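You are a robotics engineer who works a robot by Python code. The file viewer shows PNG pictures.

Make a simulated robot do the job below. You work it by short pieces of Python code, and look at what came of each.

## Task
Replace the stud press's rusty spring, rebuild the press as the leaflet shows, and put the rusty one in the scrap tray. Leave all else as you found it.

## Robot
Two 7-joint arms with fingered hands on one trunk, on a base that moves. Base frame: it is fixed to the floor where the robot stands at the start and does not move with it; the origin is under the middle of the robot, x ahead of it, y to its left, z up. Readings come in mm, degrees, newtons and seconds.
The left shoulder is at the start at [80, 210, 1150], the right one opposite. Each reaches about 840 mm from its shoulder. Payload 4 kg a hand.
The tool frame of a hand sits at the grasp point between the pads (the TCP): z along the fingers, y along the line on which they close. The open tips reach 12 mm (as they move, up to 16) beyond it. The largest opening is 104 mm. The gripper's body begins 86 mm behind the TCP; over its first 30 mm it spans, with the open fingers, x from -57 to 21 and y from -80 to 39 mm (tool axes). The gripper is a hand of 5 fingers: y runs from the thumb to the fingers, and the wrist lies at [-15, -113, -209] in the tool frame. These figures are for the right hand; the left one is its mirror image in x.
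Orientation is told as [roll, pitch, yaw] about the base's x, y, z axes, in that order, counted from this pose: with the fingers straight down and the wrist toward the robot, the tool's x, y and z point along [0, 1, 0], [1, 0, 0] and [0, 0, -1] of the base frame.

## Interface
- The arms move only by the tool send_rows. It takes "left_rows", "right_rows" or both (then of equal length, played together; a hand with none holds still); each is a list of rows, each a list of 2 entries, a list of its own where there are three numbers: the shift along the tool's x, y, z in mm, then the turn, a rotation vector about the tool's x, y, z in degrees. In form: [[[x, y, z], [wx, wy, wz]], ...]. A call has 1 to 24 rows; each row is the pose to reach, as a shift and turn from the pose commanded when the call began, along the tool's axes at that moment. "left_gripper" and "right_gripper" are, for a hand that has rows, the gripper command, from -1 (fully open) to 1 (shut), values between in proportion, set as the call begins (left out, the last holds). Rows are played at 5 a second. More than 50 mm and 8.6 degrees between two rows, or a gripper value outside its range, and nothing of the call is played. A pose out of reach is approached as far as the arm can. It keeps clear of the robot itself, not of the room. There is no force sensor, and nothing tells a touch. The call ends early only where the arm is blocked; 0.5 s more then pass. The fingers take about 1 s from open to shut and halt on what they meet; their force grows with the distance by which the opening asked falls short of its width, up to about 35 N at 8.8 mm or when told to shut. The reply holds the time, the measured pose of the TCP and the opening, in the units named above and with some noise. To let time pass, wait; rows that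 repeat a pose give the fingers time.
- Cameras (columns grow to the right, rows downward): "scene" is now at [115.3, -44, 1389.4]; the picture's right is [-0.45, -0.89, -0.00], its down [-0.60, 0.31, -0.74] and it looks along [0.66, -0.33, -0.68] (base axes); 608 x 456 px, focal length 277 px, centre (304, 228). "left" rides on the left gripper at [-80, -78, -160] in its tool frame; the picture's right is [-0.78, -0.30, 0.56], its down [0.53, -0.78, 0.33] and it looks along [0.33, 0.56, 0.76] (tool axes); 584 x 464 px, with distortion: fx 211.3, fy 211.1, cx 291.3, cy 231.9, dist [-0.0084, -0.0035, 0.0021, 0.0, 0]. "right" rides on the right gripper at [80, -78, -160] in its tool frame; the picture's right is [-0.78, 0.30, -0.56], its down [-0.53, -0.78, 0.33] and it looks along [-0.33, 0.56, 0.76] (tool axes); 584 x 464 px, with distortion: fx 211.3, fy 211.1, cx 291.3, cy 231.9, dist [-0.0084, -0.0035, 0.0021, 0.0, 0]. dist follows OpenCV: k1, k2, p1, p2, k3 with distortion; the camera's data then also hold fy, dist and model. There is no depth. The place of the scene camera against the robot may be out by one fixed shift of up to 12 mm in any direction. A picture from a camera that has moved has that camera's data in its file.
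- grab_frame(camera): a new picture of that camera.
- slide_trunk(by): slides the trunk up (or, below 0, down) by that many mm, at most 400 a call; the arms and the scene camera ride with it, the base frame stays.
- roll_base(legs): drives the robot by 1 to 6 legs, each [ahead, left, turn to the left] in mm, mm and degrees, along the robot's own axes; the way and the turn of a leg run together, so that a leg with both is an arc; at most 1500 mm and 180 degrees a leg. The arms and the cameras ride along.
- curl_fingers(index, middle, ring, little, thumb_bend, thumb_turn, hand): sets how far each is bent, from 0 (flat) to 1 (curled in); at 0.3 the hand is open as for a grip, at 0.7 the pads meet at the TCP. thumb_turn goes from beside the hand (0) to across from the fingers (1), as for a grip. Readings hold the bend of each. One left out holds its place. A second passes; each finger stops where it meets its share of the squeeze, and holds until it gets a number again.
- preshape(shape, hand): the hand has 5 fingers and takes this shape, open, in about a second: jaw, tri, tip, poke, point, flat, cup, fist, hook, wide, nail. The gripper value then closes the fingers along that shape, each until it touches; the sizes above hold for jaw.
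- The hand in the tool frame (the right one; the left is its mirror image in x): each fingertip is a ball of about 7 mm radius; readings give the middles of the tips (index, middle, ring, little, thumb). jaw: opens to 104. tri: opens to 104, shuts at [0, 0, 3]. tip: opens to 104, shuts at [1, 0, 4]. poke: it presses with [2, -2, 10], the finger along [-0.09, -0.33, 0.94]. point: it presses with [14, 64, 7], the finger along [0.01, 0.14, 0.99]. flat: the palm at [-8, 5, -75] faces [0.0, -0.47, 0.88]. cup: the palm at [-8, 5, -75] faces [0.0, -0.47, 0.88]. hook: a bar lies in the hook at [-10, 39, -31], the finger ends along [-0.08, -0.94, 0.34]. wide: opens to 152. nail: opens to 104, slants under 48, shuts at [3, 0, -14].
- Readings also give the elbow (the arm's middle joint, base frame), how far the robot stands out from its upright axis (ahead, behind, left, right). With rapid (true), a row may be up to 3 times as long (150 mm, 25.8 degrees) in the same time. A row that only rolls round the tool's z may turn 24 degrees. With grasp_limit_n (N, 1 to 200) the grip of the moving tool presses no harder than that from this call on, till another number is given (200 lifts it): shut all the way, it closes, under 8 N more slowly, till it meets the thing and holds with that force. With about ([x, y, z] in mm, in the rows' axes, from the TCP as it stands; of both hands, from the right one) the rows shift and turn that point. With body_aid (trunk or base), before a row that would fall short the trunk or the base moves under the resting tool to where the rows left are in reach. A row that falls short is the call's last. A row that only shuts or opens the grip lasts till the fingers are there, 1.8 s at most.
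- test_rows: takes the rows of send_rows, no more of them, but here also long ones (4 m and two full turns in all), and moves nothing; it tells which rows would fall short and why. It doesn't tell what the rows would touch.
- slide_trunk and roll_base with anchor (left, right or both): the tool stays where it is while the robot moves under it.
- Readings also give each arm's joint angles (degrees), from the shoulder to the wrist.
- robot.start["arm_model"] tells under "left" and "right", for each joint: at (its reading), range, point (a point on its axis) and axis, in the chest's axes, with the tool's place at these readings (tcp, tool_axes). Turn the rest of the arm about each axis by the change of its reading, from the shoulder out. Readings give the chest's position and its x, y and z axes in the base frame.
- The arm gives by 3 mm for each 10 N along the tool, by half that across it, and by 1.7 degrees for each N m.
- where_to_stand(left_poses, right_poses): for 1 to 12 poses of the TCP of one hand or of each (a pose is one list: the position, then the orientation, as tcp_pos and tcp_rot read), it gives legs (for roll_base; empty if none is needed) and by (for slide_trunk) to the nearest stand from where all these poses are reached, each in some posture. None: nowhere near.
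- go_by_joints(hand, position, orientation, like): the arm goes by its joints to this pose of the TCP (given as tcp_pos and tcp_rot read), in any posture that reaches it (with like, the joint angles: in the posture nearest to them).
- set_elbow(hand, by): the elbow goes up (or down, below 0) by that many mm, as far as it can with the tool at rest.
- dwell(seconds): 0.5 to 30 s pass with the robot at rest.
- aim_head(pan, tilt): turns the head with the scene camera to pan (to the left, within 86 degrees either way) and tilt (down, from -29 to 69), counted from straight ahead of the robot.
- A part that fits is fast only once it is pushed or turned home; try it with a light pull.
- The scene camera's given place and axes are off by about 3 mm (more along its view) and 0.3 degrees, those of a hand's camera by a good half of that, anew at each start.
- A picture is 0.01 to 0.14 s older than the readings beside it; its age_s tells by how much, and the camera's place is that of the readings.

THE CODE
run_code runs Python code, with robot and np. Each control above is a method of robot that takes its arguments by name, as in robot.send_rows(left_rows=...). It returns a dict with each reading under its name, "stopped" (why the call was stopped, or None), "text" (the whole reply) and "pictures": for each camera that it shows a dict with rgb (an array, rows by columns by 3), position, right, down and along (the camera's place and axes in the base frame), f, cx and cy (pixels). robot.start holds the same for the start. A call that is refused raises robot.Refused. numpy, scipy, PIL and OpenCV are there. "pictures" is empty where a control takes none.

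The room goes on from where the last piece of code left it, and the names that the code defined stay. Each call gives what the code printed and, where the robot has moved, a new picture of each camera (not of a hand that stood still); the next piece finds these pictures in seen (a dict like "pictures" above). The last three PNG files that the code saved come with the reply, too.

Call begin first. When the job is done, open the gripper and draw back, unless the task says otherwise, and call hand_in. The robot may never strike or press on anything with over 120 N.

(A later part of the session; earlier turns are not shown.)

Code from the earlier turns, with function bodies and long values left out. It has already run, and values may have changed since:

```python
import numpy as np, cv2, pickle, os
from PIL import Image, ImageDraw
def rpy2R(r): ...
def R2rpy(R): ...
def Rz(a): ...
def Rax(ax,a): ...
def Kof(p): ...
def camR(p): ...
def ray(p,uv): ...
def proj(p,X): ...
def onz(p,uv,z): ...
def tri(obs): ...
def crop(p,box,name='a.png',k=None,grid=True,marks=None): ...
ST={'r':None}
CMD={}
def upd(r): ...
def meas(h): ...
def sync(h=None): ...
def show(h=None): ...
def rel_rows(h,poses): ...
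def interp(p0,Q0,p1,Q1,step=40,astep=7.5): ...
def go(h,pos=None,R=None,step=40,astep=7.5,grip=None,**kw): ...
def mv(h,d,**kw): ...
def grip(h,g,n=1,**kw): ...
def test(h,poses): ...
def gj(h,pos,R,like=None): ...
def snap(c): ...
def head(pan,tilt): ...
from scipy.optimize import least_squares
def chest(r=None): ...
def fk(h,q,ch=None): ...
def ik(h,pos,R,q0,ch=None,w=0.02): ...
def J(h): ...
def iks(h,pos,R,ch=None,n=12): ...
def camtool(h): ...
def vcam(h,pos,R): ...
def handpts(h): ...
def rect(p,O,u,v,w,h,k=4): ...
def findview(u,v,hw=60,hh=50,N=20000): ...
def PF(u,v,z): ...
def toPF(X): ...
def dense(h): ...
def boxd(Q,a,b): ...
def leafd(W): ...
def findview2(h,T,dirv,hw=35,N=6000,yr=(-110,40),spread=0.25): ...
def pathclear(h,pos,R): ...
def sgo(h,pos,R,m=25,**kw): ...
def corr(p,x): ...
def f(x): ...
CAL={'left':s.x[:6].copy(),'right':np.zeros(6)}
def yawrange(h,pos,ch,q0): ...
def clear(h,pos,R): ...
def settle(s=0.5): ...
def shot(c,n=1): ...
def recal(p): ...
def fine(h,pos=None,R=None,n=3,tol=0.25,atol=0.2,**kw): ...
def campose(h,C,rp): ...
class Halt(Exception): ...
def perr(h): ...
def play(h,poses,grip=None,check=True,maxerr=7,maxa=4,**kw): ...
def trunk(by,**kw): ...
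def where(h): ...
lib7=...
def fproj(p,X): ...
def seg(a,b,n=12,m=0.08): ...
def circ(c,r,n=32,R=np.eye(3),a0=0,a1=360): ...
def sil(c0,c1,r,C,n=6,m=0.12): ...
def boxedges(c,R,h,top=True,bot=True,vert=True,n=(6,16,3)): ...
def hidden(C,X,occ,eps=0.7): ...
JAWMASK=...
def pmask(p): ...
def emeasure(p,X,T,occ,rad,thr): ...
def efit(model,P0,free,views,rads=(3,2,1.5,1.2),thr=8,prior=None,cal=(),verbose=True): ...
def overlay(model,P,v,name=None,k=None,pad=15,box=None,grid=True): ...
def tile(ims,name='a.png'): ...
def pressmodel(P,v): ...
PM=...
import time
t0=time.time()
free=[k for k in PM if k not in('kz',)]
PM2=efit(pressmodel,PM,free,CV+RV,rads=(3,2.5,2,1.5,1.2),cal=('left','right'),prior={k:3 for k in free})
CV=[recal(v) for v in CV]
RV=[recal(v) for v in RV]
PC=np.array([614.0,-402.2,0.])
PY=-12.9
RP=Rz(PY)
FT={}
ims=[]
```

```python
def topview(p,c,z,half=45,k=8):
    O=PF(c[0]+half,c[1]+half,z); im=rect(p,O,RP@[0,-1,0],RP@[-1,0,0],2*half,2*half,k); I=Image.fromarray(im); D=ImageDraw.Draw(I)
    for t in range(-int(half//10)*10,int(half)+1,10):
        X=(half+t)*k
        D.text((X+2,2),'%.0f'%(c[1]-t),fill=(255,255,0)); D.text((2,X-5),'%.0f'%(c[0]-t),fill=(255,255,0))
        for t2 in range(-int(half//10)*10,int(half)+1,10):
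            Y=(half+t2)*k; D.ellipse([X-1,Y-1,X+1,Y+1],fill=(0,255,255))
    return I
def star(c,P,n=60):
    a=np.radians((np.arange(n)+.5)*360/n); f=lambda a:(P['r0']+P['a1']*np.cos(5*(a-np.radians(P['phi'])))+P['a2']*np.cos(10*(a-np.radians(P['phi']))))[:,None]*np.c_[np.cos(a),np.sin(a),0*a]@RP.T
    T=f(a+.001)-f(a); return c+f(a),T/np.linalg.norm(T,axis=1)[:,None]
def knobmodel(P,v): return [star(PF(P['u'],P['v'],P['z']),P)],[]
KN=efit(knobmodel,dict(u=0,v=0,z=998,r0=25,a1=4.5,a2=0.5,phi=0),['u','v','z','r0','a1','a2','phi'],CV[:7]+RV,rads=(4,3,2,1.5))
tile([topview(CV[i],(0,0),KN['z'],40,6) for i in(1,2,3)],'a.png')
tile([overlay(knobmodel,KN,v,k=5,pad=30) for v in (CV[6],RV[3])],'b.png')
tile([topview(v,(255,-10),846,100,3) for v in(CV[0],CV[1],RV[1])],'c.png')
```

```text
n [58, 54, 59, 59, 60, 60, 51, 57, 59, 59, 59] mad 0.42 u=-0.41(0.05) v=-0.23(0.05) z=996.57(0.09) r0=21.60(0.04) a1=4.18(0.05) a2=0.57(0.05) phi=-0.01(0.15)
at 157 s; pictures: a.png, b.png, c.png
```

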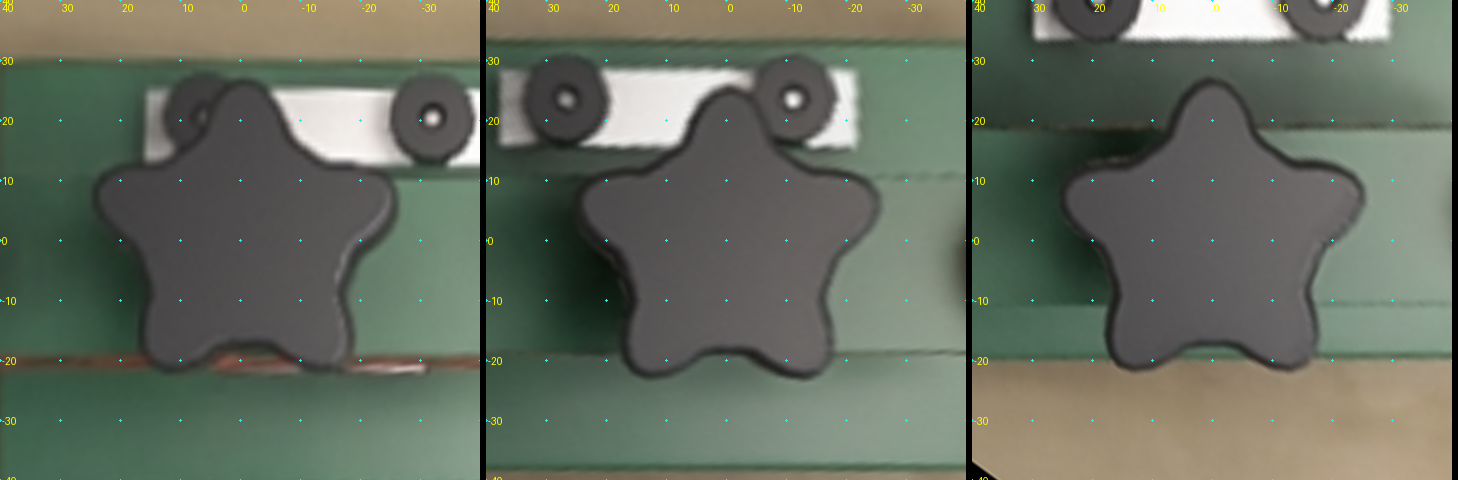

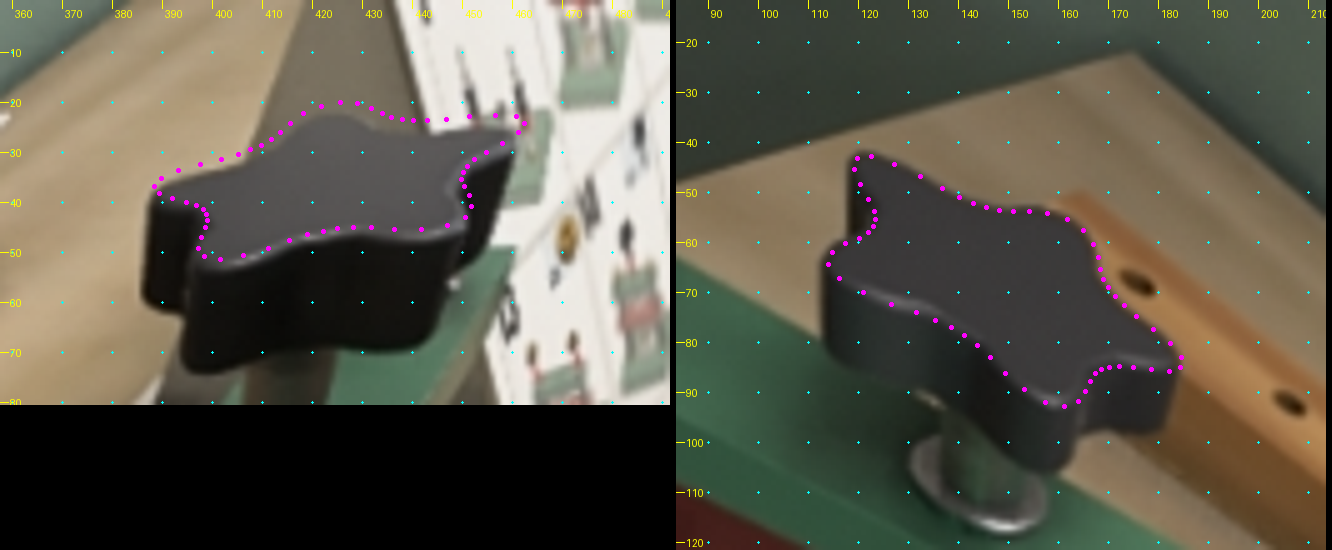

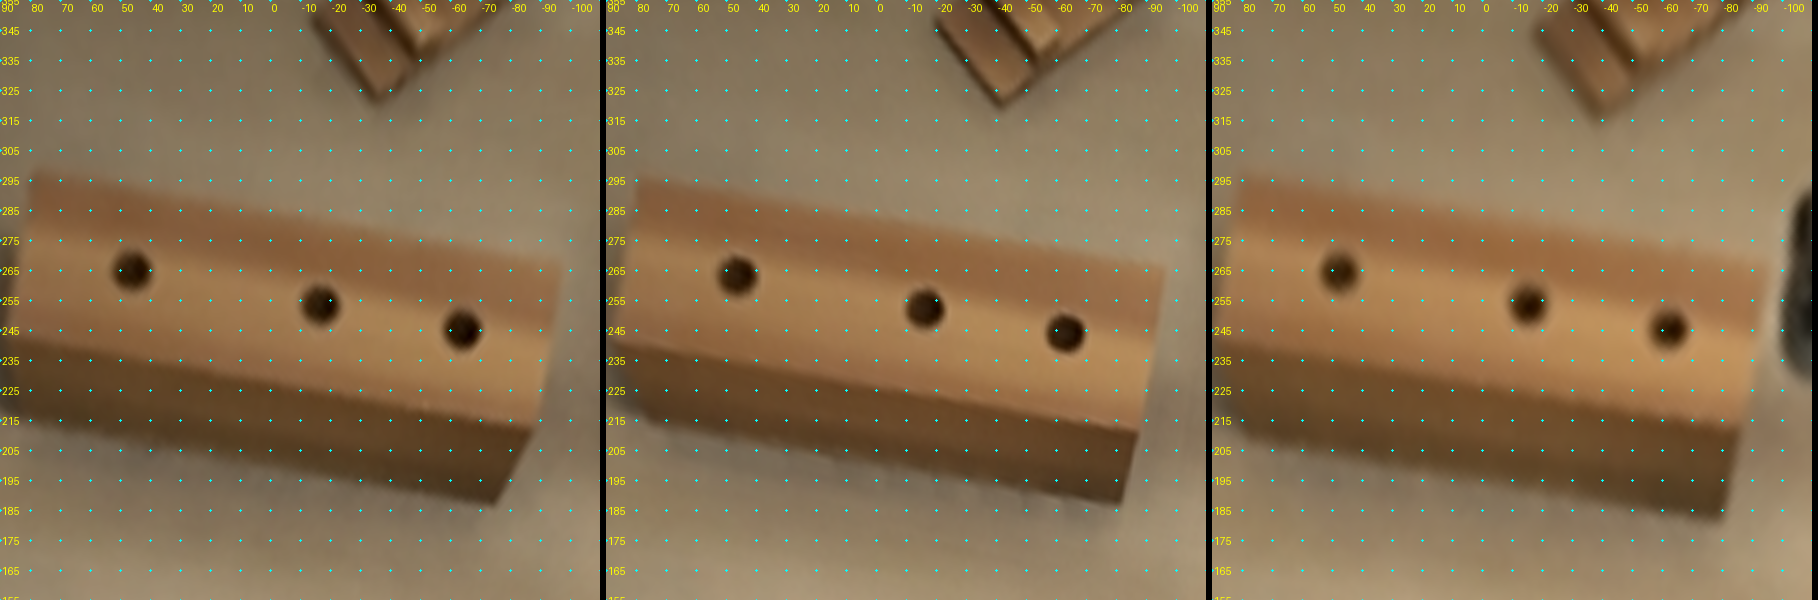

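```python
def G(w): return float(np.clip(1-w/51.5,-1,1))
def YR(a): return rpy2R([0,0,PY+a])   # yaw relative to the press
r=upd(robot.preshape(shape='tri',hand='left'))
sgo('left',PF(0,60,1075),YR(-60)); where('left')
sgo('left',PF(0,0,1050),YR(-72),grip=G(70)); print(fine('left')); where('left')
def arc(h,c,ang,dz=0,astep=6,p0=None):
    p,Q=p0 or CMD[h]; n=int(np.ceil(abs(ang)/astep-1e-6)); c=np.array([c[0],c[1],0.])
    return [(c+Rz(ang*i/n)@(p-c)+[0,0,dz*i/n],Rz(ang*i/n)@Q) for i in range(1,n+1)]
print(test('left',arc('left',PC,72,astep=8)));print(test('left',arc('left',PC,-72,astep=8)))
v=shot('left',2); k2=efit(knobmodel,KN,['u','v','phi'],[v]); overlay(knobmodel,k2,v,'a.png',k=5,pad=50)
```

```text
left PF [   1.2   60.8 1077. ] rpy [ -0.1   0.2 -72.8] w 94.2 err [1.2 0.8 2. ] [0.1 0.2 0.1] J [ 47.  36. -59. 118.  51. -95. -13.] elb [-193.  324. 1081.] chz 1329.5
(np.float64(1.36), np.float64(0.1))
left PF [  -0.9    0.9 1049.6] rpy [ -0.1   0.  -84.9] w 69.4 err [-0.9  0.9 -0.4] [-0.   0.1  0. ] J [ 37.  37. -61. 110.  52. -88. -19.] elb [-169.  311. 1085.] chz 1329.5
every row is in reach
left fingertips at the last pose, as now bent (base frame): [[652.0, -420.0, 1047.0], [657.0, -402.0, 1047.0], [612.0, -376.0, 1107.0], [613.0, -365.0, 1113.0], [571.0, -392.0, 1048.0]]
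every row is in reach
left fingertips at the last pose, as now bent (base frame): [[571.0, -410.0, 1047.0], [577.0, -427.0, 1047.0], [629.0, -422.0, 1107.0], [635.0, -431.0, 1113.0], [653.0, -385.0, 1048.0]]
n [60] mad 0.29 u=-0.30(0.15) v=-0.40(0.16) phi=0.40(0.48)
at 167 s; pictures: scene, left, a.png
```

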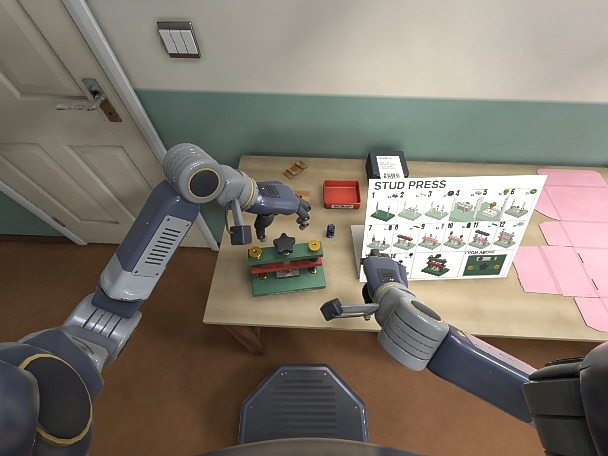

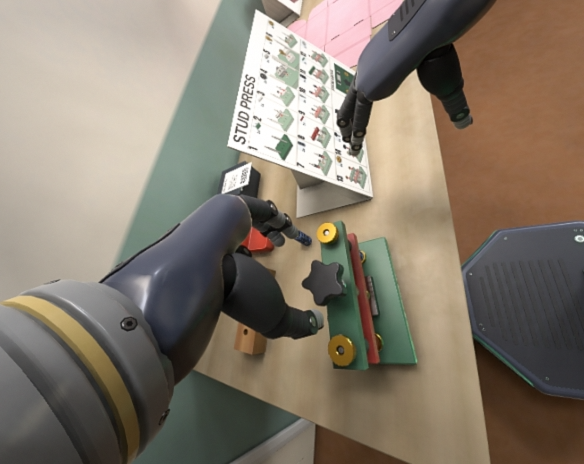

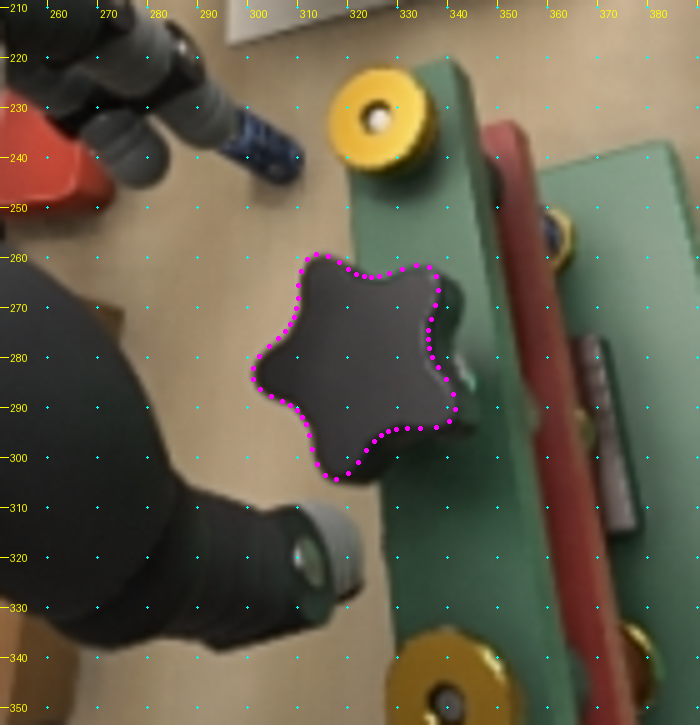

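```python
np.set_printoptions(precision=2)
def pe(h='left'): 
    e,ea=perr(h); return e@RP
for d in [(0,0,0),(0,0,0),(1,0,0),(1,0,0),(1,0,0),(-1,0,0),(-1,0,0),(-1,0,0),(0,1,0),(0,1,0),(0,-1,0),(0,-1,0),(0,0,-1),(0,0,-1),(0,0,-1),(0,0,1),(0,0,1),(0,0,1)]:
    mv('left',RP@np.array(d,float)); a=pe(); t=ST['r']['t']; settle(); b=pe(); settle(1); print(d,t,a,b,pe(),ST['r']['chest position'])
```

```text
(0, 0, 0) 166.9 [-0.93  0.92 -0.3 ] [-0.93  0.92 -0.3 ] [-0.93  0.92 -0.3 ] [209.0, -301.5, 1329.5]
(0, 0, 0) 168.7 [-0.93  0.92 -0.3 ] [-0.93  0.92 -0.3 ] [-0.83  0.94 -0.3 ] [209.0, -301.5, 1329.5]
(1, 0, 0) 170.7 [0.15 0.37 1.3 ] [0.15 0.37 1.3 ] [0.15 0.37 1.3 ] [209.0, -301.5, 1329.5]
(1, 0, 0) 172.6 [-1.14  0.71  1.1 ] [-1.14  0.71  1.  ] [-1.14  0.71  1.1 ] [209.0, -301.5, 1329.5]
(1, 0, 0) 174.6 [ 0.09 -0.52 -0.8 ] [-0.   -0.54 -0.7 ] [-0.   -0.54 -0.7 ] [209.0, -301.5, 1329.5]
(-1, 0, 0) 176.5 [0.95 0.98 0.6 ] [0.95 0.98 0.6 ] [0.95 0.98 0.6 ] [209.0, -301.5, 1329.5]
(-1, 0, 0) 178.7 [0.35 0.82 1.3 ] [0.51 0.55 0.8 ] [0.61 0.57 0.8 ] [209.0, -301.5, 1329.5]
(-1, 0, 0) 180.7 [-0.81  0.84  0.2 ] [-0.69  0.77  0.2 ] [-0.69  0.77  0.2 ] [209.0, -301.5, 1329.5]
(0, 1, 0) 182.9 [0.43 1.15 0.3 ] [0.37 0.52 0.1 ] [0.37 0.52 0.1 ] [209.0, -301.5, 1329.5]
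(0, 1, 0) 184.8 [-0.27  1.43 -0.2 ] [-0.35  1.31 -0.2 ] [-0.35  1.31 -0.2 ] [209.0, -301.5, 1329.5]
(0, -1, 0) 186.8 [ 0.04 -0.27 -0.1 ] [ 0.19 -0.03  0.  ] [ 0.09 -0.06 -0.1 ] [209.0, -301.5, 1329.5]
(0, -1, 0) 188.8 [0.68 0.16 0.5 ] [0.78 0.18 0.4 ] [0.68 0.16 0.4 ] [209.0, -301.5, 1329.5]
(0, 0, -1) 191.0 [ 0.43 -0.52  1.1 ] [ 0.35 -0.64  0.9 ] [ 0.45 -0.62  0.9 ] [209.0, -301.5, 1329.5]
(0, 0, -1) 192.9 [-0.24 -1.18  2.4 ] [-0.24 -1.18  2.3 ] [-0.24 -1.18  2.3 ] [209.0, -301.5, 1329.5]
(0, 0, -1) 195.0 [ 0.97 -0.19  2.2 ] [ 0.99 -0.29  2.1 ] [ 0.99 -0.29  2.2 ] [209.0, -301.5, 1329.5]
(0, 0, 1) 197.2 [-0.14  0.17  0.7 ] [-0.02  0.1   0.7 ] [0.  0.  0.7] [209.0, -301.5, 1329.5]
(0, 0, 1) 199.1 [-0.23 -0.36  0.2 ] [-0.23 -0.36  0.3 ] [-0.23 -0.36  0.3 ] [209.0, -301.5, 1329.5]
(0, 0, 1) 201.3 [-0.55  1.51  0.7 ] [-0.49  1.22  1.1 ] [-0.58  1.2   1.1 ] [209.0, -301.5, 1329.5]
at 203 s; pictures: scene
```

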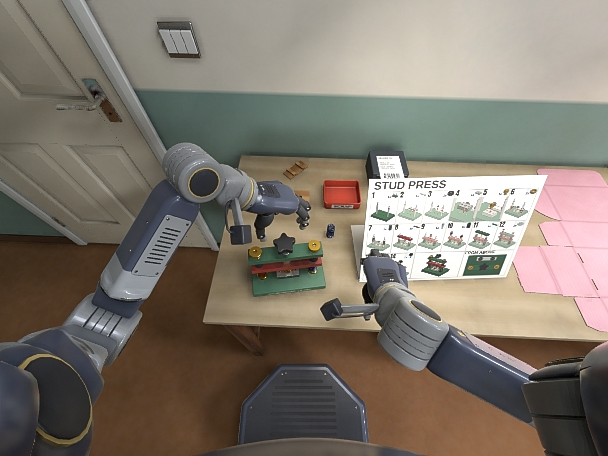

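```python
def nutsmodel(P,v):
    E=[]
    for s in(1,-1):
        c=PF(P['u'],P['v']+70*s,967.5); E+=[circ(c,14.3,28),circ(c,4.04,12)]
    return E,[]
for d in [(1,0,0),(-1,0,0),(0,1,0),(0,-1,0),(0,0,-1),(0,0,1),(0.1,0,0),(-0.1,0,0),(0.3,0,0),(-0.3,0,0),(0.01,0,0),(-0.01,0,0)]:
    mv('left',RP@np.array(d,float)); settle(); v=shot('left'); Q=efit(nutsmodel,dict(u=0,v=0),['u','v'],[v],rads=(2,1.5),verbose=False)
    print(d,pe(),perr('left')[1],'nuts at %.2f %.2f'%(Q['u'],Q['v']),J('left'))
```

```text
(1, 0, 0) [0.45 0.84 1.4 ] [-0.01  0.1   0.  ] nuts at 0.30 -0.88 [ 36.9  37.2 -60.7 109.3  52.6 -88.  -19.1]
(-1, 0, 0) [1.52 0.96 1.7 ] [-0.01  0.1   0.  ] nuts at 0.54 0.19 [ 37.   37.  -60.9 109.5  52.5 -88.  -19.1]
(0, 1, 0) [0.15 1.5  0.5 ] [-0.01  0.1   0.  ] nuts at 0.75 -0.51 [ 37.9  37.3 -62.  109.7  52.9 -87.5 -18.9]
(0, -1, 0) [-0.43  0.11  0.5 ] [-0.01  0.1   0.  ] nuts at 0.25 -0.63 [ 37.7  37.3 -62.  109.6  52.7 -87.4 -18.8]
(0, 0, -1) [-1.4   0.29  2.6 ] [-0.01  0.1   0.  ] nuts at -0.40 -1.39 [ 37.8  37.2 -62.1 109.5  52.7 -87.3 -18.9]
(0, 0, 1) [0.06 0.63 0.7 ] [-0.01  0.1   0.  ] nuts at 0.23 0.07 [ 37.6  37.5 -61.9 109.6  52.9 -87.5 -18.7]
(0.1, 0, 0) [-1.14  0.07  1.3 ] [-0.01  0.1   0.  ] nuts at 0.34 0.05 [ 37.6  37.4 -61.9 109.5  52.8 -87.4 -18.7]
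(-0.1, 0, 0) [-0.94  0.09  1.3 ] [-0.01  0.1   0.  ] nuts at 0.24 -0.01 [ 37.6  37.4 -61.9 109.5  52.8 -87.4 -18.7]
(0.3, 0, 0) [-1.24  0.09  1.3 ] [-0.01  0.1   0.  ] nuts at 0.22 -0.01 [ 37.6  37.4 -61.9 109.5  52.8 -87.4 -18.7]
(-0.3, 0, 0) [-0.94  0.09  1.3 ] [-0.01  0.1   0.  ] nuts at 0.20 -0.00 [ 37.6  37.4 -61.9 109.5  52.8 -87.4 -18.7]
(0.01, 0, 0) [-0.95  0.09  1.3 ] [-0.01  0.1   0.  ] nuts at 0.21 -0.02 [ 37.6  37.4 -61.9 109.5  52.8 -87.4 -18.7]
(-0.01, 0, 0) [-0.94  0.09  1.3 ] [-0.01  0.1   0.  ] nuts at 0.23 0.02 [ 37.6  37.4 -61.9 109.5  52.8 -87.4 -18.7]
at 214 s; pictures: scene
```

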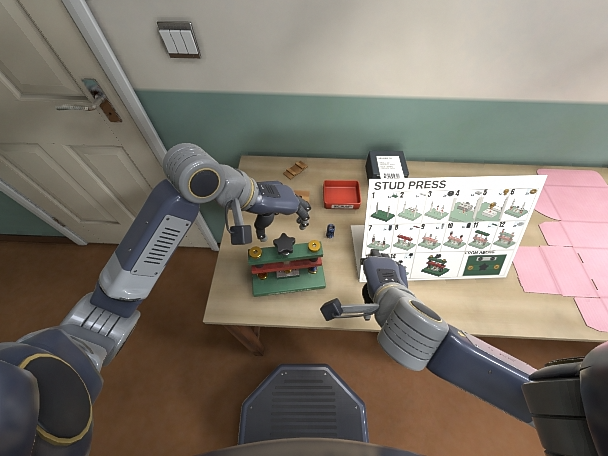

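```python
lib8=r'''
def efit(model,P0,free,views,rads=(3,2,1.5,1.2),thr=8,prior=None,cal=(),verbose=True,inner=4,vpos=0):
    P=dict(P0); prior=prior or {}; free=list(free); nf=len(free); nc=6*len(cal); nv=3*len(views) if vpos else 0
    x=np.r_[[P[k] for k in free],np.concatenate([CAL[c] for c in cal]) if cal else [],np.zeros(nv)]; xi=x.copy(); xi[nf:]=0
    ps=np.r_[[prior.get(k,20) for k in free],[2,2,2,.3,.3,.3]*len(cal),[vpos]*nv]
    def view(x,i):
        v=views[i]
        if v['cam'] in cal:
            j=cal.index(v['cam']); q=dict(v); q.update(v['raw']); v=corr(q,x[nf+6*j:nf+6*j+6])
        if nv: v=dict(v); v['position']=v['position']+x[nf+nc+3*i:nf+nc+3*i+3]
        return v
    def geo(x,v):
        Q=dict(P); Q.update(zip(free,x[:nf])); E,occ=model(Q,v); return np.vstack([e[0] for e in E]),np.vstack([e[1] for e in E]),occ
    for rad in rads:
        r=[];Js=[];ns=[]
        for i in range(len(views)):
            v=view(x,i); X,T,occ=geo(x,v); ok,tg,n,w=emeasure(v,X,T,occ,rad,thr); ns.append(int(ok.sum()))
            f=lambda v,X:(((fproj(v,X)-tg)*n).sum(1)*w)[ok]
            r0=f(v,X); Jm=np.zeros((len(r0),len(x)))
            ks=list(range(nf))+([nf+6*cal.index(v['cam'])+k for k in range(6)] if v['cam'] in cal else [])+([nf+nc+3*i+k for k in range(3)] if nv else [])
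            for k in ks:
                y=x.copy(); y[k]+=0.01
                Jm[:,k]=((f(v,geo(y,v)[0]) if k<nf else f(view(y,i),X))-r0)/0.01
            r.append(r0);Js.append(Jm)
        r=np.concatenate(r);Jm=np.vstack(Js); d=np.zeros(len(x)); Pm=np.diag((0.35/ps)**2)
        for it in range(inner*2):
            e=r+Jm@d; wt=1/(1+(e/(0.3*rad*(2 if it<2 else 1)))**2); H=Jm.T@(wt[:,None]*Jm)+Pm
            d=-np.linalg.solve(H,Jm.T@(wt*r)+Pm@(x-xi))
        x=x+d
    Q=dict(P); Q.update(zip(free,x[:nf])); sd=0.35*np.sqrt(np.diag(np.linalg.inv(H))); Q['mad']=float(np.median(np.abs(e))) if len(e) else 9; Q['n']=sum(ns)
    if verbose: print('n',ns,'mad %.2f'%Q['mad'],' '.join('%s=%.2f(%.2f)'%(k,Q[k],sd[i]) for i,k in enumerate(free)))
    if cal: Q['cal']={c:x[nf+6*i:nf+6*i+6] for i,c in enumerate(cal)}; print(np.round(x[nf:nf+nc],2).tolist(),np.round(sd[nf:nf+nc],2).tolist())
    if nv: Q['vpos']=x[nf+nc:].reshape(-1,3); Q['vsd']=sd[nf+nc:].reshape(-1,3)
    return Q
'''
open('lib8.py','w').write(lib8); exec(lib8)
t0=time.time()
free=[k for k in PM if k not in('kz',)]; PM2['kz']=996.5
PM3=efit(pressmodel,PM2,free,CV+RV,rads=(2,2,1.5,1.5,1.2,1.2),cal=('left','right'),prior={k:3 for k in free},vpos=0.4); print(time.time()-t0); print(PM3['vpos'].T)
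```

```text
n [209, 207, 211, 232, 184, 257, 234, 180, 243, 212, 237, 263] mad 0.18 x=613.85(0.19) y=-402.36(0.19) yaw=-13.00(0.07) g0=934.31(0.58) g1=949.98(0.58) r0=882.36(0.58) r1=898.43(0.58) bw=35.64(0.07) bl=179.34(0.24) bu=12.04(0.06) bz=823.92(0.60) BW=129.06(0.19) BL=198.71(0.30) dz=840.19(0.59) dw=36.03(0.17) dl=61.93(0.23) fu=54.09(0.11) fz=833.74(0.68) fw=21.99(0.20) fl=103.45(0.24) cs=69.80(0.09) nz=966.75(0.58) nr=14.22(0.03) hr=4.60(0.03) sr=12.13(0.06) fs=32.01(0.09) fnz=845.96(0.65) fnr=12.65(0.06) pr=11.01(0.06)
[0.12, -0.51, -0.42, -0.14, -0.01, -0.06, -0.15, 1.89, 0.08, 0.06, 0.0, -0.06] [0.41, 0.32, 0.55, 0.04, 0.03, 0.05, 0.51, 0.43, 0.63, 0.06, 0.04, 0.06]
8.471287727355957
[[ 0.22 -0.58  0.4  -0.82 -0.06  0.28  0.05  0.21  0.17  0.12  0.78 -0.76]
 [ 0.51  0.48 -0.23 -0.2  -0.38  0.71 -0.05 -0.95 -0.19 -0.33  0.77 -0.13]
 [-1.11  0.05 -0.18 -0.22  1.2   0.28  0.98 -0.77 -0.03  0.1   0.09 -0.25]]
at 214 s; pictures: none, as the robot has not moved
```

```python
CAL.update(PM3.pop('cal')); CV=[recal(v) for v in CV]; RV=[recal(v) for v in RV]
PM=dict(PM3); PC=np.array([PM['x'],PM['y'],0]); PY=PM['yaw']; RP=Rz(PY)
def locate(v,model,P,rads=(2.5,1.5,1.2),verbose=False):
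    Q=efit(model,P,[],[v],rads=rads,vpos=3,verbose=verbose); return Q['vpos'][0],Q['vsd'][0],Q['mad']
fine('left',PF(0,0,1050),YR(-72),n=0); LOG=[]
for d in [(0,0,0),(1,0,0),(1,0,0),(1,0,0),(-1,0,0),(-1,0,0),(-1,0,0),(0,1,0),(0,1,0),(0,-1,0),(0,-1,0),(0,0,-1),(0,0,-1),(0,0,-1),(0,0,1),(0,0,1),(0,0,1),(0,0,-10),(0,0,10),(0,0,-10),(0,0,10),(.5,0,0),(.5,0,0),(-.5,0,0),(-.5,0,0)]:
    mv('left',RP@np.array(d,float)); settle(); v=shot('left'); c,sd,mad=locate(v,pressmodel,PM); LOG.append(v)
    print(d,'read',pe(),'true',pe()+c@RP,'sd',sd,round(mad,2))
```

```text
(0, 0, 0) read [-0.83  0.28  1.3 ] true [-0.8  -0.    1.22] sd [0.08 0.07 0.21] 0.19
(1, 0, 0) read [-0.45  1.83  0.8 ] true [-0.86  2.25  0.78] sd [0.07 0.07 0.2 ] 0.16
(1, 0, 0) read [-1.43  1.32  1.2 ] true [-1.2   1.9   1.18] sd [0.08 0.07 0.2 ] 0.19
(1, 0, 0) read [-0.58  0.41  0.9 ] true [0.25 0.63 0.42] sd [0.07 0.06 0.2 ] 0.16
(-1, 0, 0) read [ 0.4  -0.41  0.8 ] true [ 1.06  0.16 -0.53] sd [0.08 0.07 0.2 ] 0.16
(-1, 0, 0) read [-1.44  1.7   0.3 ] true [0.52 1.27 0.11] sd [0.08 0.07 0.21] 0.18
(-1, 0, 0) read [-0.42  0.27  1.  ] true [ 1.64 -0.07  0.85] sd [0.08 0.07 0.21] 0.16
(0, 1, 0) read [-0.17 -0.06  1.6 ] true [0.44 0.38 0.91] sd [0.07 0.07 0.2 ] 0.15
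(0, 1, 0) read [-0.61 -0.03  1.8 ] true [-0.18  0.89  1.32] sd [0.08 0.07 0.21] 0.14
(0, -1, 0) read [ 0.25 -0.06  1.5 ] true [0.2  1.02 0.11] sd [0.07 0.07 0.2 ] 0.13
(0, -1, 0) read [-0.31 -0.22  0.2 ] true [-0.69  0.21 -0.73] sd [0.07 0.07 0.2 ] 0.15
(0, 0, -1) read [-0.63  0.73  0.  ] true [-0.5   0.04 -0.17] sd [0.07 0.07 0.2 ] 0.15
(0, 0, -1) read [-0.88  0.47  1.1 ] true [-0.92 -0.17  0.83] sd [0.07 0.07 0.2 ] 0.15
(0, 0, -1) read [-0.83  0.28  1.6 ] true [-0.8  -0.31  1.41] sd [0.07 0.07 0.2 ] 0.14
(0, 0, 1) read [-0.6   1.05  1.1 ] true [-0.63  0.49  0.96] sd [0.07 0.07 0.2 ] 0.14
(0, 0, 1) read [-0.98  0.04  0.1 ] true [-1.47  0.28  0.59] sd [0.07 0.07 0.2 ] 0.15
(0, 0, 1) read [-1.    0.55  0.9 ] true [-1.12  1.3   0.53] sd [0.07 0.07 0.2 ] 0.13
(0, 0, -10) read [-0.59  0.54  1.2 ] true [0.4  1.2  0.85] sd [0.07 0.07 0.2 ] 0.17
(0, 0, 10) read [-0.83  0.69  2.4 ] true [-1.13  1.9   0.8 ] sd [0.08 0.07 0.21] 0.17
(0, 0, -10) read [-0.31  1.12 -0.1 ] true [-0.15  2.01  0.35] sd [0.07 0.07 0.19] 0.14
(0, 0, 10) read [-1.07  0.84 -0.7 ] true [ 0.23  1.33 -0.68] sd [0.08 0.06 0.2 ] 0.15
(0.5, 0, 0) read [-1.57  0.84 -0.8 ] true [-0.36  1.32 -0.7 ] sd [0.08 0.06 0.2 ] 0.16
(0.5, 0, 0) read [-0.8   1.13  2.  ] true [-0.97  2.26  2.11] sd [0.07 0.07 0.2 ] 0.16
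(-0.5, 0, 0) read [-0.3   1.13  2.  ] true [-0.47  2.25  2.14] sd [0.07 0.07 0.2 ] 0.14
(-0.5, 0, 0) read [-1.19  0.5   1.4 ] true [-1.16  2.05  0.64] sd [0.07 0.07 0.2 ] 0.15
at 240 s; pictures: scene
```

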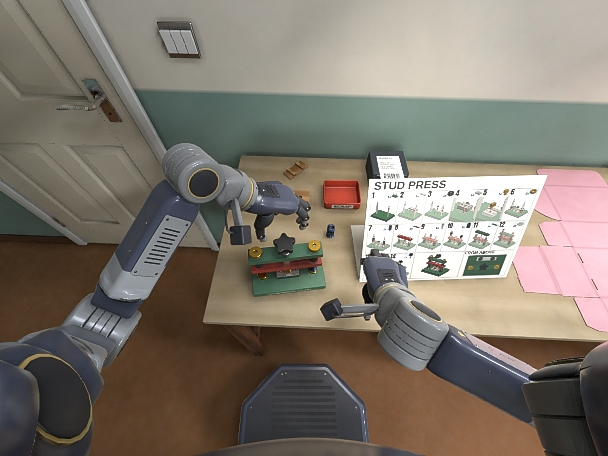

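```python
np.set_printoptions(precision=1)
def tips(h='left'): return np.array(ST['r'][h+'_fingertips'])
def hv(v,name=None,box=(235,195,385,345),k=5,marks=None): return crop(v,box,name,k=k,marks=marks)
R0v=shot('right',2)
R=YR(-72); go('left',PF(0,0,1010)+R@[0,2.7,0],R); go('left',PF(0,0,991)+R@[0,2.7,0],R,step=8); settle(); a=shot('left'); where('left')
grip('left',1,n=2,grasp_limit_n=20); settle(); where('left'); print(tips()); b=shot('left'); c=shot('right')
tile([hv(a,k=4),hv(b,k=4),crop(c,(90,0,220,150),None,k=4)])
```

```text
left PF [  1.   -1.7 992. ] rpy [ -0.1   0.  -84.9] w 69.4 err [0.1 0.9 1. ] [-0.   0.1  0.1] J [ 42.  29. -68. 105.  47. -81. -27.] elb [-212.  303. 1065.] chz 1331.1
left PF [  1.3  -1.5 992.1] rpy [ -0.1  -0.  -84.8] w 38.3 err [0.5 1.1 1.1] [-0.   0.1  0.2] J [ 42.  29. -68. 105.  47. -81. -27.] elb [-212.  303. 1065.] chz 1331.1
[[-10.   25.    3.7]
 [  9.   24.8   3.8]
 [ 25.   -5.7 -63.3]
 [ 36.5  -6.6 -69. ]
 [  0.  -29.9   2.8]]
at 244 s; pictures: scene, left, a.png
```

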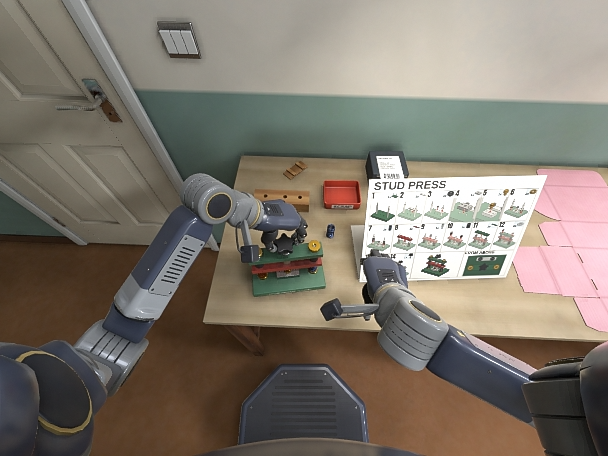

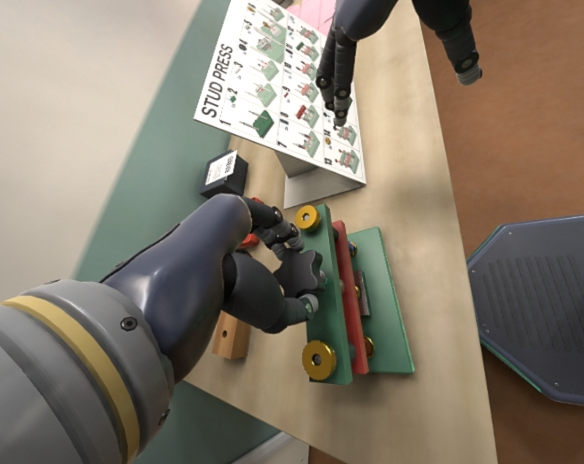

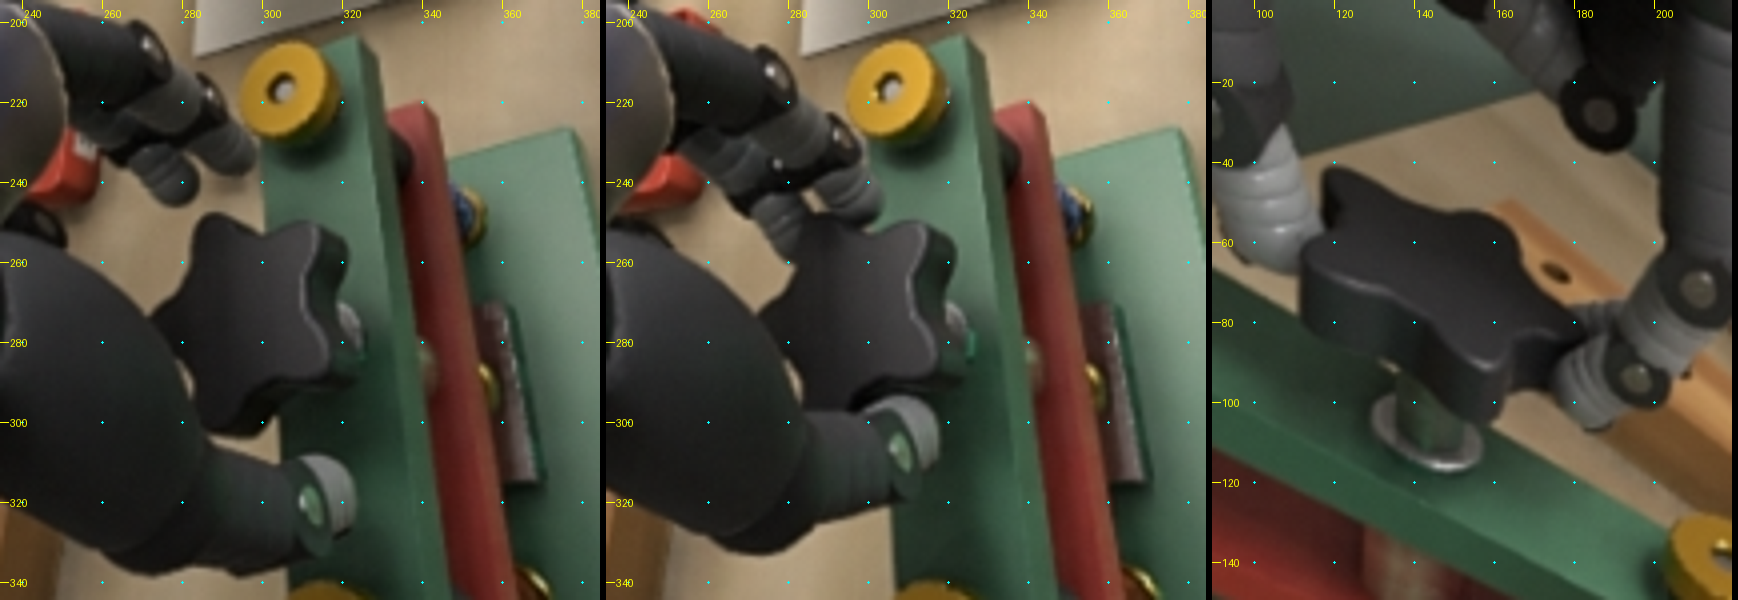

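```python
def presspose(v,P=None,verbose=True):
    v=dict(v)
    Q=efit(pressmodel,P or PM,['x','y','yaw'],[v],rads=(4,2.5,1.5,1.2),verbose=False)
    if verbose: print('press d(u,v,yaw)=%.2f %.2f %.2f mad %.2f'%(*toPF([Q['x'],Q['y'],0])[:2],Q['yaw']-PY,Q['mad']))
    return Q
presspose(R0v); presspose(c)
play('left',arc('left',PC,18,dz=0.1,astep=3)); settle(); where('left'); print(tips()); b=shot('left'); c=shot('right'); presspose(c)
tile([hv(b,k=4),crop(c,(0,0,250,250),None,k=3)])
```

```text
press d(u,v,yaw)=0.42 0.16 0.06 mad 0.17
press d(u,v,yaw)=0.41 0.08 0.09 mad 0.18
left PF [  0.8  -1.6 992.2] rpy [ -0.4  -0.1 -67. ] w 36.0 err [-0.8  0.6  1.1] [-0.3  0.3  0. ] J [ 43.  21. -69. 111.  30. -80. -10.] elb [-239.  279. 1051.] chz 1330.9
[[ -9.   25.4   4.1]
 [  9.3  24.4   4.3]
 [ 24.9  -4.2 -64.9]
 [ 35.7  -4.7 -71.1]
 [ -0.1 -29.4   2.5]]
press d(u,v,yaw)=0.44 0.08 0.11 mad 0.17
at 247 s; pictures: scene, left, a.png
```

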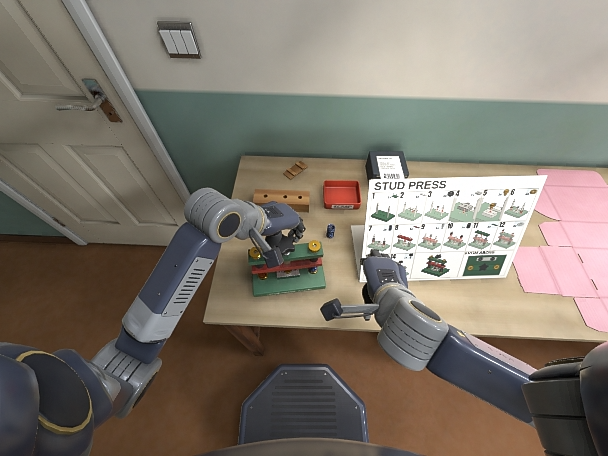

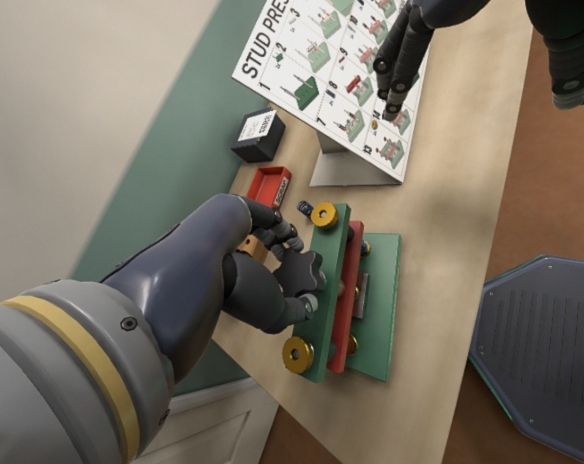

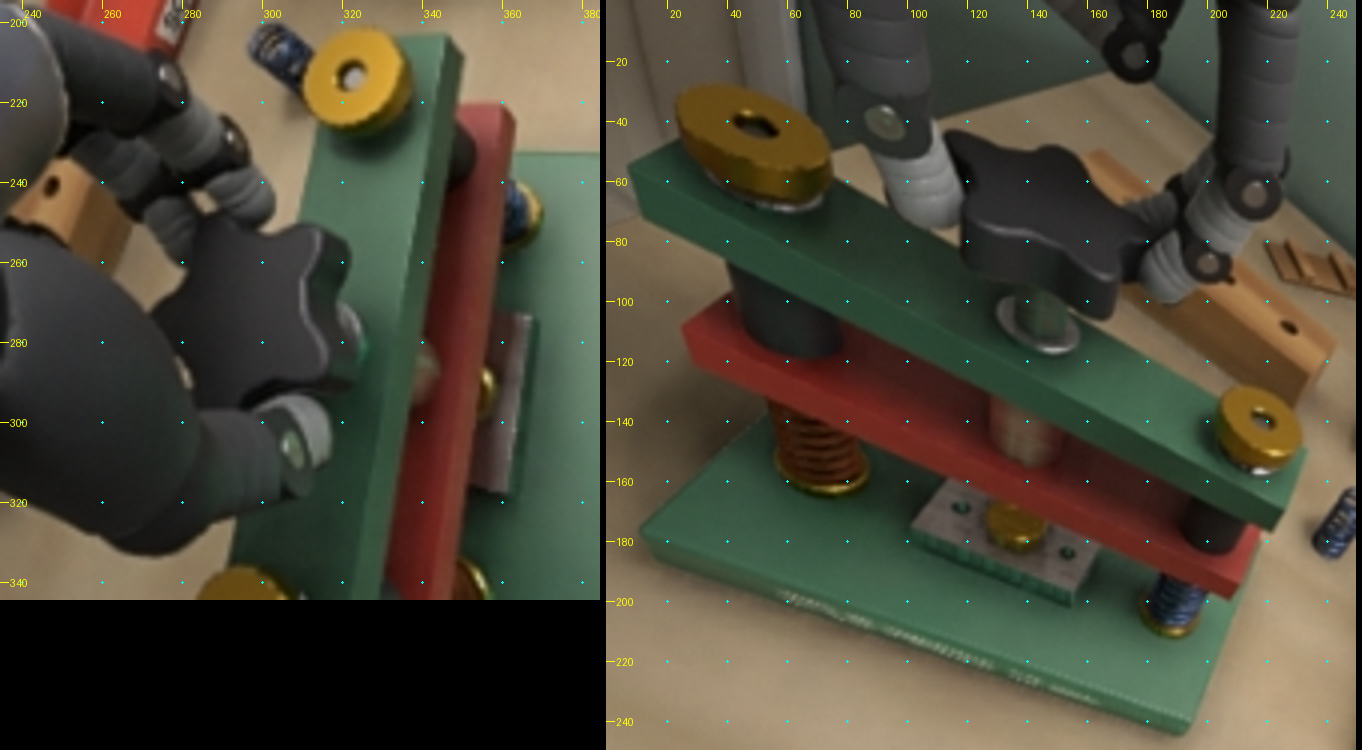

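```python
play('left',arc('left',PC,54,dz=0.3,astep=6)); settle(); where('left'); print(tips())
grip('left',G(70),n=2); mv('left',[0,0,25]); 
play('left',arc('left',PC,-72,astep=8)); settle(); where('left')
c=shot('right',2); presspose(c); b=shot('left',2)
k0=efit(knobmodel,dict(KN,u=0,v=0,z=995.7),['u','v','z','phi'],[RV[3]],prior=dict(u=.01,v=.01))
k1=efit(knobmodel,dict(KN,u=0,v=0,z=995.7),['u','v','z','phi'],[c],prior=dict(u=.01,v=.01))
tile([crop(RV[3],(100,30,200,130),None,k=7),crop(c,(100,30,200,130),None,k=7)])
```

```text
left PF [  0.9   0.4 992.5] rpy [ -0.2  -0.3 -12.9] w 36.0 err [-1.8  0.4  1.1] [-0.2 -0.3  0.1] J [ 20.  18. -66. 112. -13. -97.  51.] elb [-234.  241. 1046.] chz 1330.4
[[ -8.7  25.5   3.8]
 [  9.3  24.4   4.3]
 [ 24.9  -4.2 -64.9]
 [ 35.7  -4.7 -71.1]
 [ -0.8 -29.4   3.4]]
left PF [  -1.4   -2.3 1017.7] rpy [ -0.2   0.1 -84.4] w 71.7 err [-2.2  0.3  1.3] [0.  0.2 0.6] J [ 40.  32. -65. 108.  48. -84. -23.] elb [-194.  299. 1072.] chz 1332.0
press d(u,v,yaw)=-0.34 -0.86 -0.03 mad 0.21
n [59] mad 0.21 u=-0.00(0.01) v=0.00(0.01) z=996.14(0.06) phi=-0.35(0.30)
n [53] mad 0.32 u=0.00(0.01) v=-0.00(0.01) z=995.33(0.07) phi=-0.45(0.40)
at 256 s; pictures: scene, left, a.png
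```

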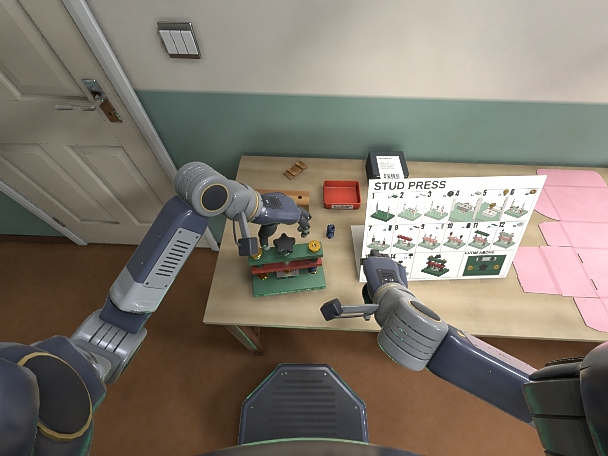

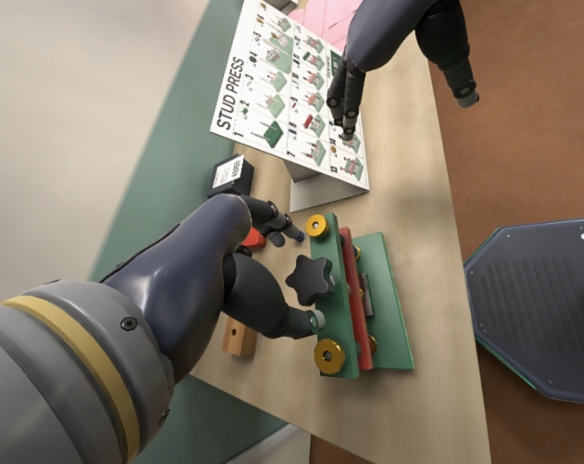

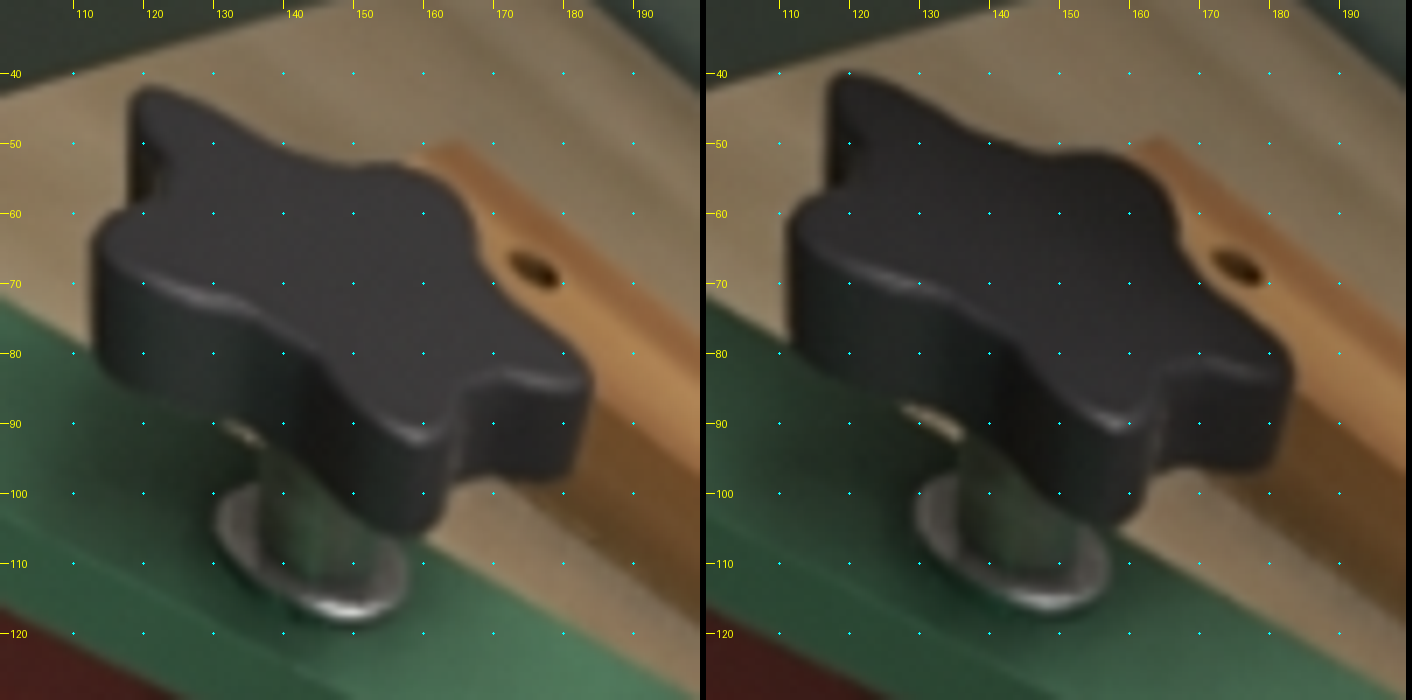

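```python
def fix(v,model=None,P=None,verbose=False):
    v=dict(v); c,sd,mad=locate(v,model or pressmodel,P or PM,rads=(3,2,1.5,1.2)); v['position']=v['position']+c; v['c']=c
    if 'tcp' in v: v['tcp']=(v['tcp'][0]+c,v['tcp'][1])
    if verbose or mad>0.3: print('fix',c@RP,sd,'mad %.2f'%mad)
    return v
def knobz(v,z0,phi=0,verbose=True):
    Q=efit(knobmodel,dict(KN,u=0,v=0,z=z0,phi=phi),['z','phi'],[fix(v)],rads=(4,3,2,1.5),verbose=False)
    if verbose: print('knob z %.2f phi %.1f mad %.2f'%(Q['z'],Q['phi'],Q['mad']))
    return Q
knobz(RV[3],996);knobz(R0v,996);knobz(c,997);knobz(LOG[0],996);knobz(b,997);
```

```text
knob z 995.44 phi -0.4 mad 0.20
knob z 995.41 phi -0.1 mad 0.21
knob z 996.20 phi -0.4 mad 0.17
knob z 995.52 phi 0.6 mad 0.30
knob z 996.17 phi 0.1 mad 0.35
at 256 s; pictures: none, as the robot has not moved
```

```python
KZ=996.2; KT=72
def knob_stroke(sg=1,ang=144,pull=True,phi=0):
    global KZ,KT
    a0=(-ang if sg>0 else 0)+phi; R=YR(a0); cur=R2rpy(CMD['left'][1])[2]-PY
    go('left',PF(0,0,KZ+20),grip=G(70)); 
    if abs(a0-cur)>0.01: play('left',arc('left',PC,a0-cur,astep=8))
    go('left',PF(0,0,KZ+20),R); go('left',PF(0,0,KZ-5.5)+R@[0,-0.8,0],R,step=10); settle()
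    grip('left',1,n=2,grasp_limit_n=20); w=ST['r']['left_grip_width']; t=tips()
    if not 33<w<44: raise Halt('width %.1f'%w)
    dz=sg*ang*3.9/360
    play('left',arc('left',PC,sg*ang,dz=dz,astep=6)); settle(); KT+=sg*ang; KZ+=dz
    c=shot('right'); z1=knobz(c,KZ,phi)['z']; print('turned',KT,'expect %.1f'%KZ,'w',w,'tips y',t[[0,1,4],1],'err',pe(),perr('left')[1])
    if pull:
        mv('left',[0,0,3]); settle(); c=shot('right'); z2=knobz(c,z1+1,phi)['z']; print(' pull: %.2f'%(z2-z1),pe())
        if z2-z1>1.2: return True,c
        mv('left',[0,0,-3])
    KZ=z1; grip('left',G(70),n=2); return False,c
for i in range(2):
    fr,c=knob_stroke()
    if fr: break
crop(c,(80,0,220,150),'a.png',k=6)
```

```text
knob z 997.77 phi 0.1 mad 0.18
turned 216 expect 997.8 w 37.7 tips y [ 25.8  27.6 -28. ] err [ 0.3 -0.7  1.4] [-0.4 -0.1  0.4]
knob z 997.84 phi -0.1 mad 0.19
 pull: 0.07 [ 0.3 -0.7 -1.3]
knob z 999.34 phi 0.3 mad 0.23
turned 360 expect 999.3 w 40.0 tips y [ 26.3  28.7 -27.5] err [ 1.7 -1.   0.9] [-0.5 -0.3  0.3]
knob z 999.42 phi 0.2 mad 0.20
 pull: 0.08 [ 1.6 -0.9 -1.6]
at 290 s; pictures: scene, left, a.png
```

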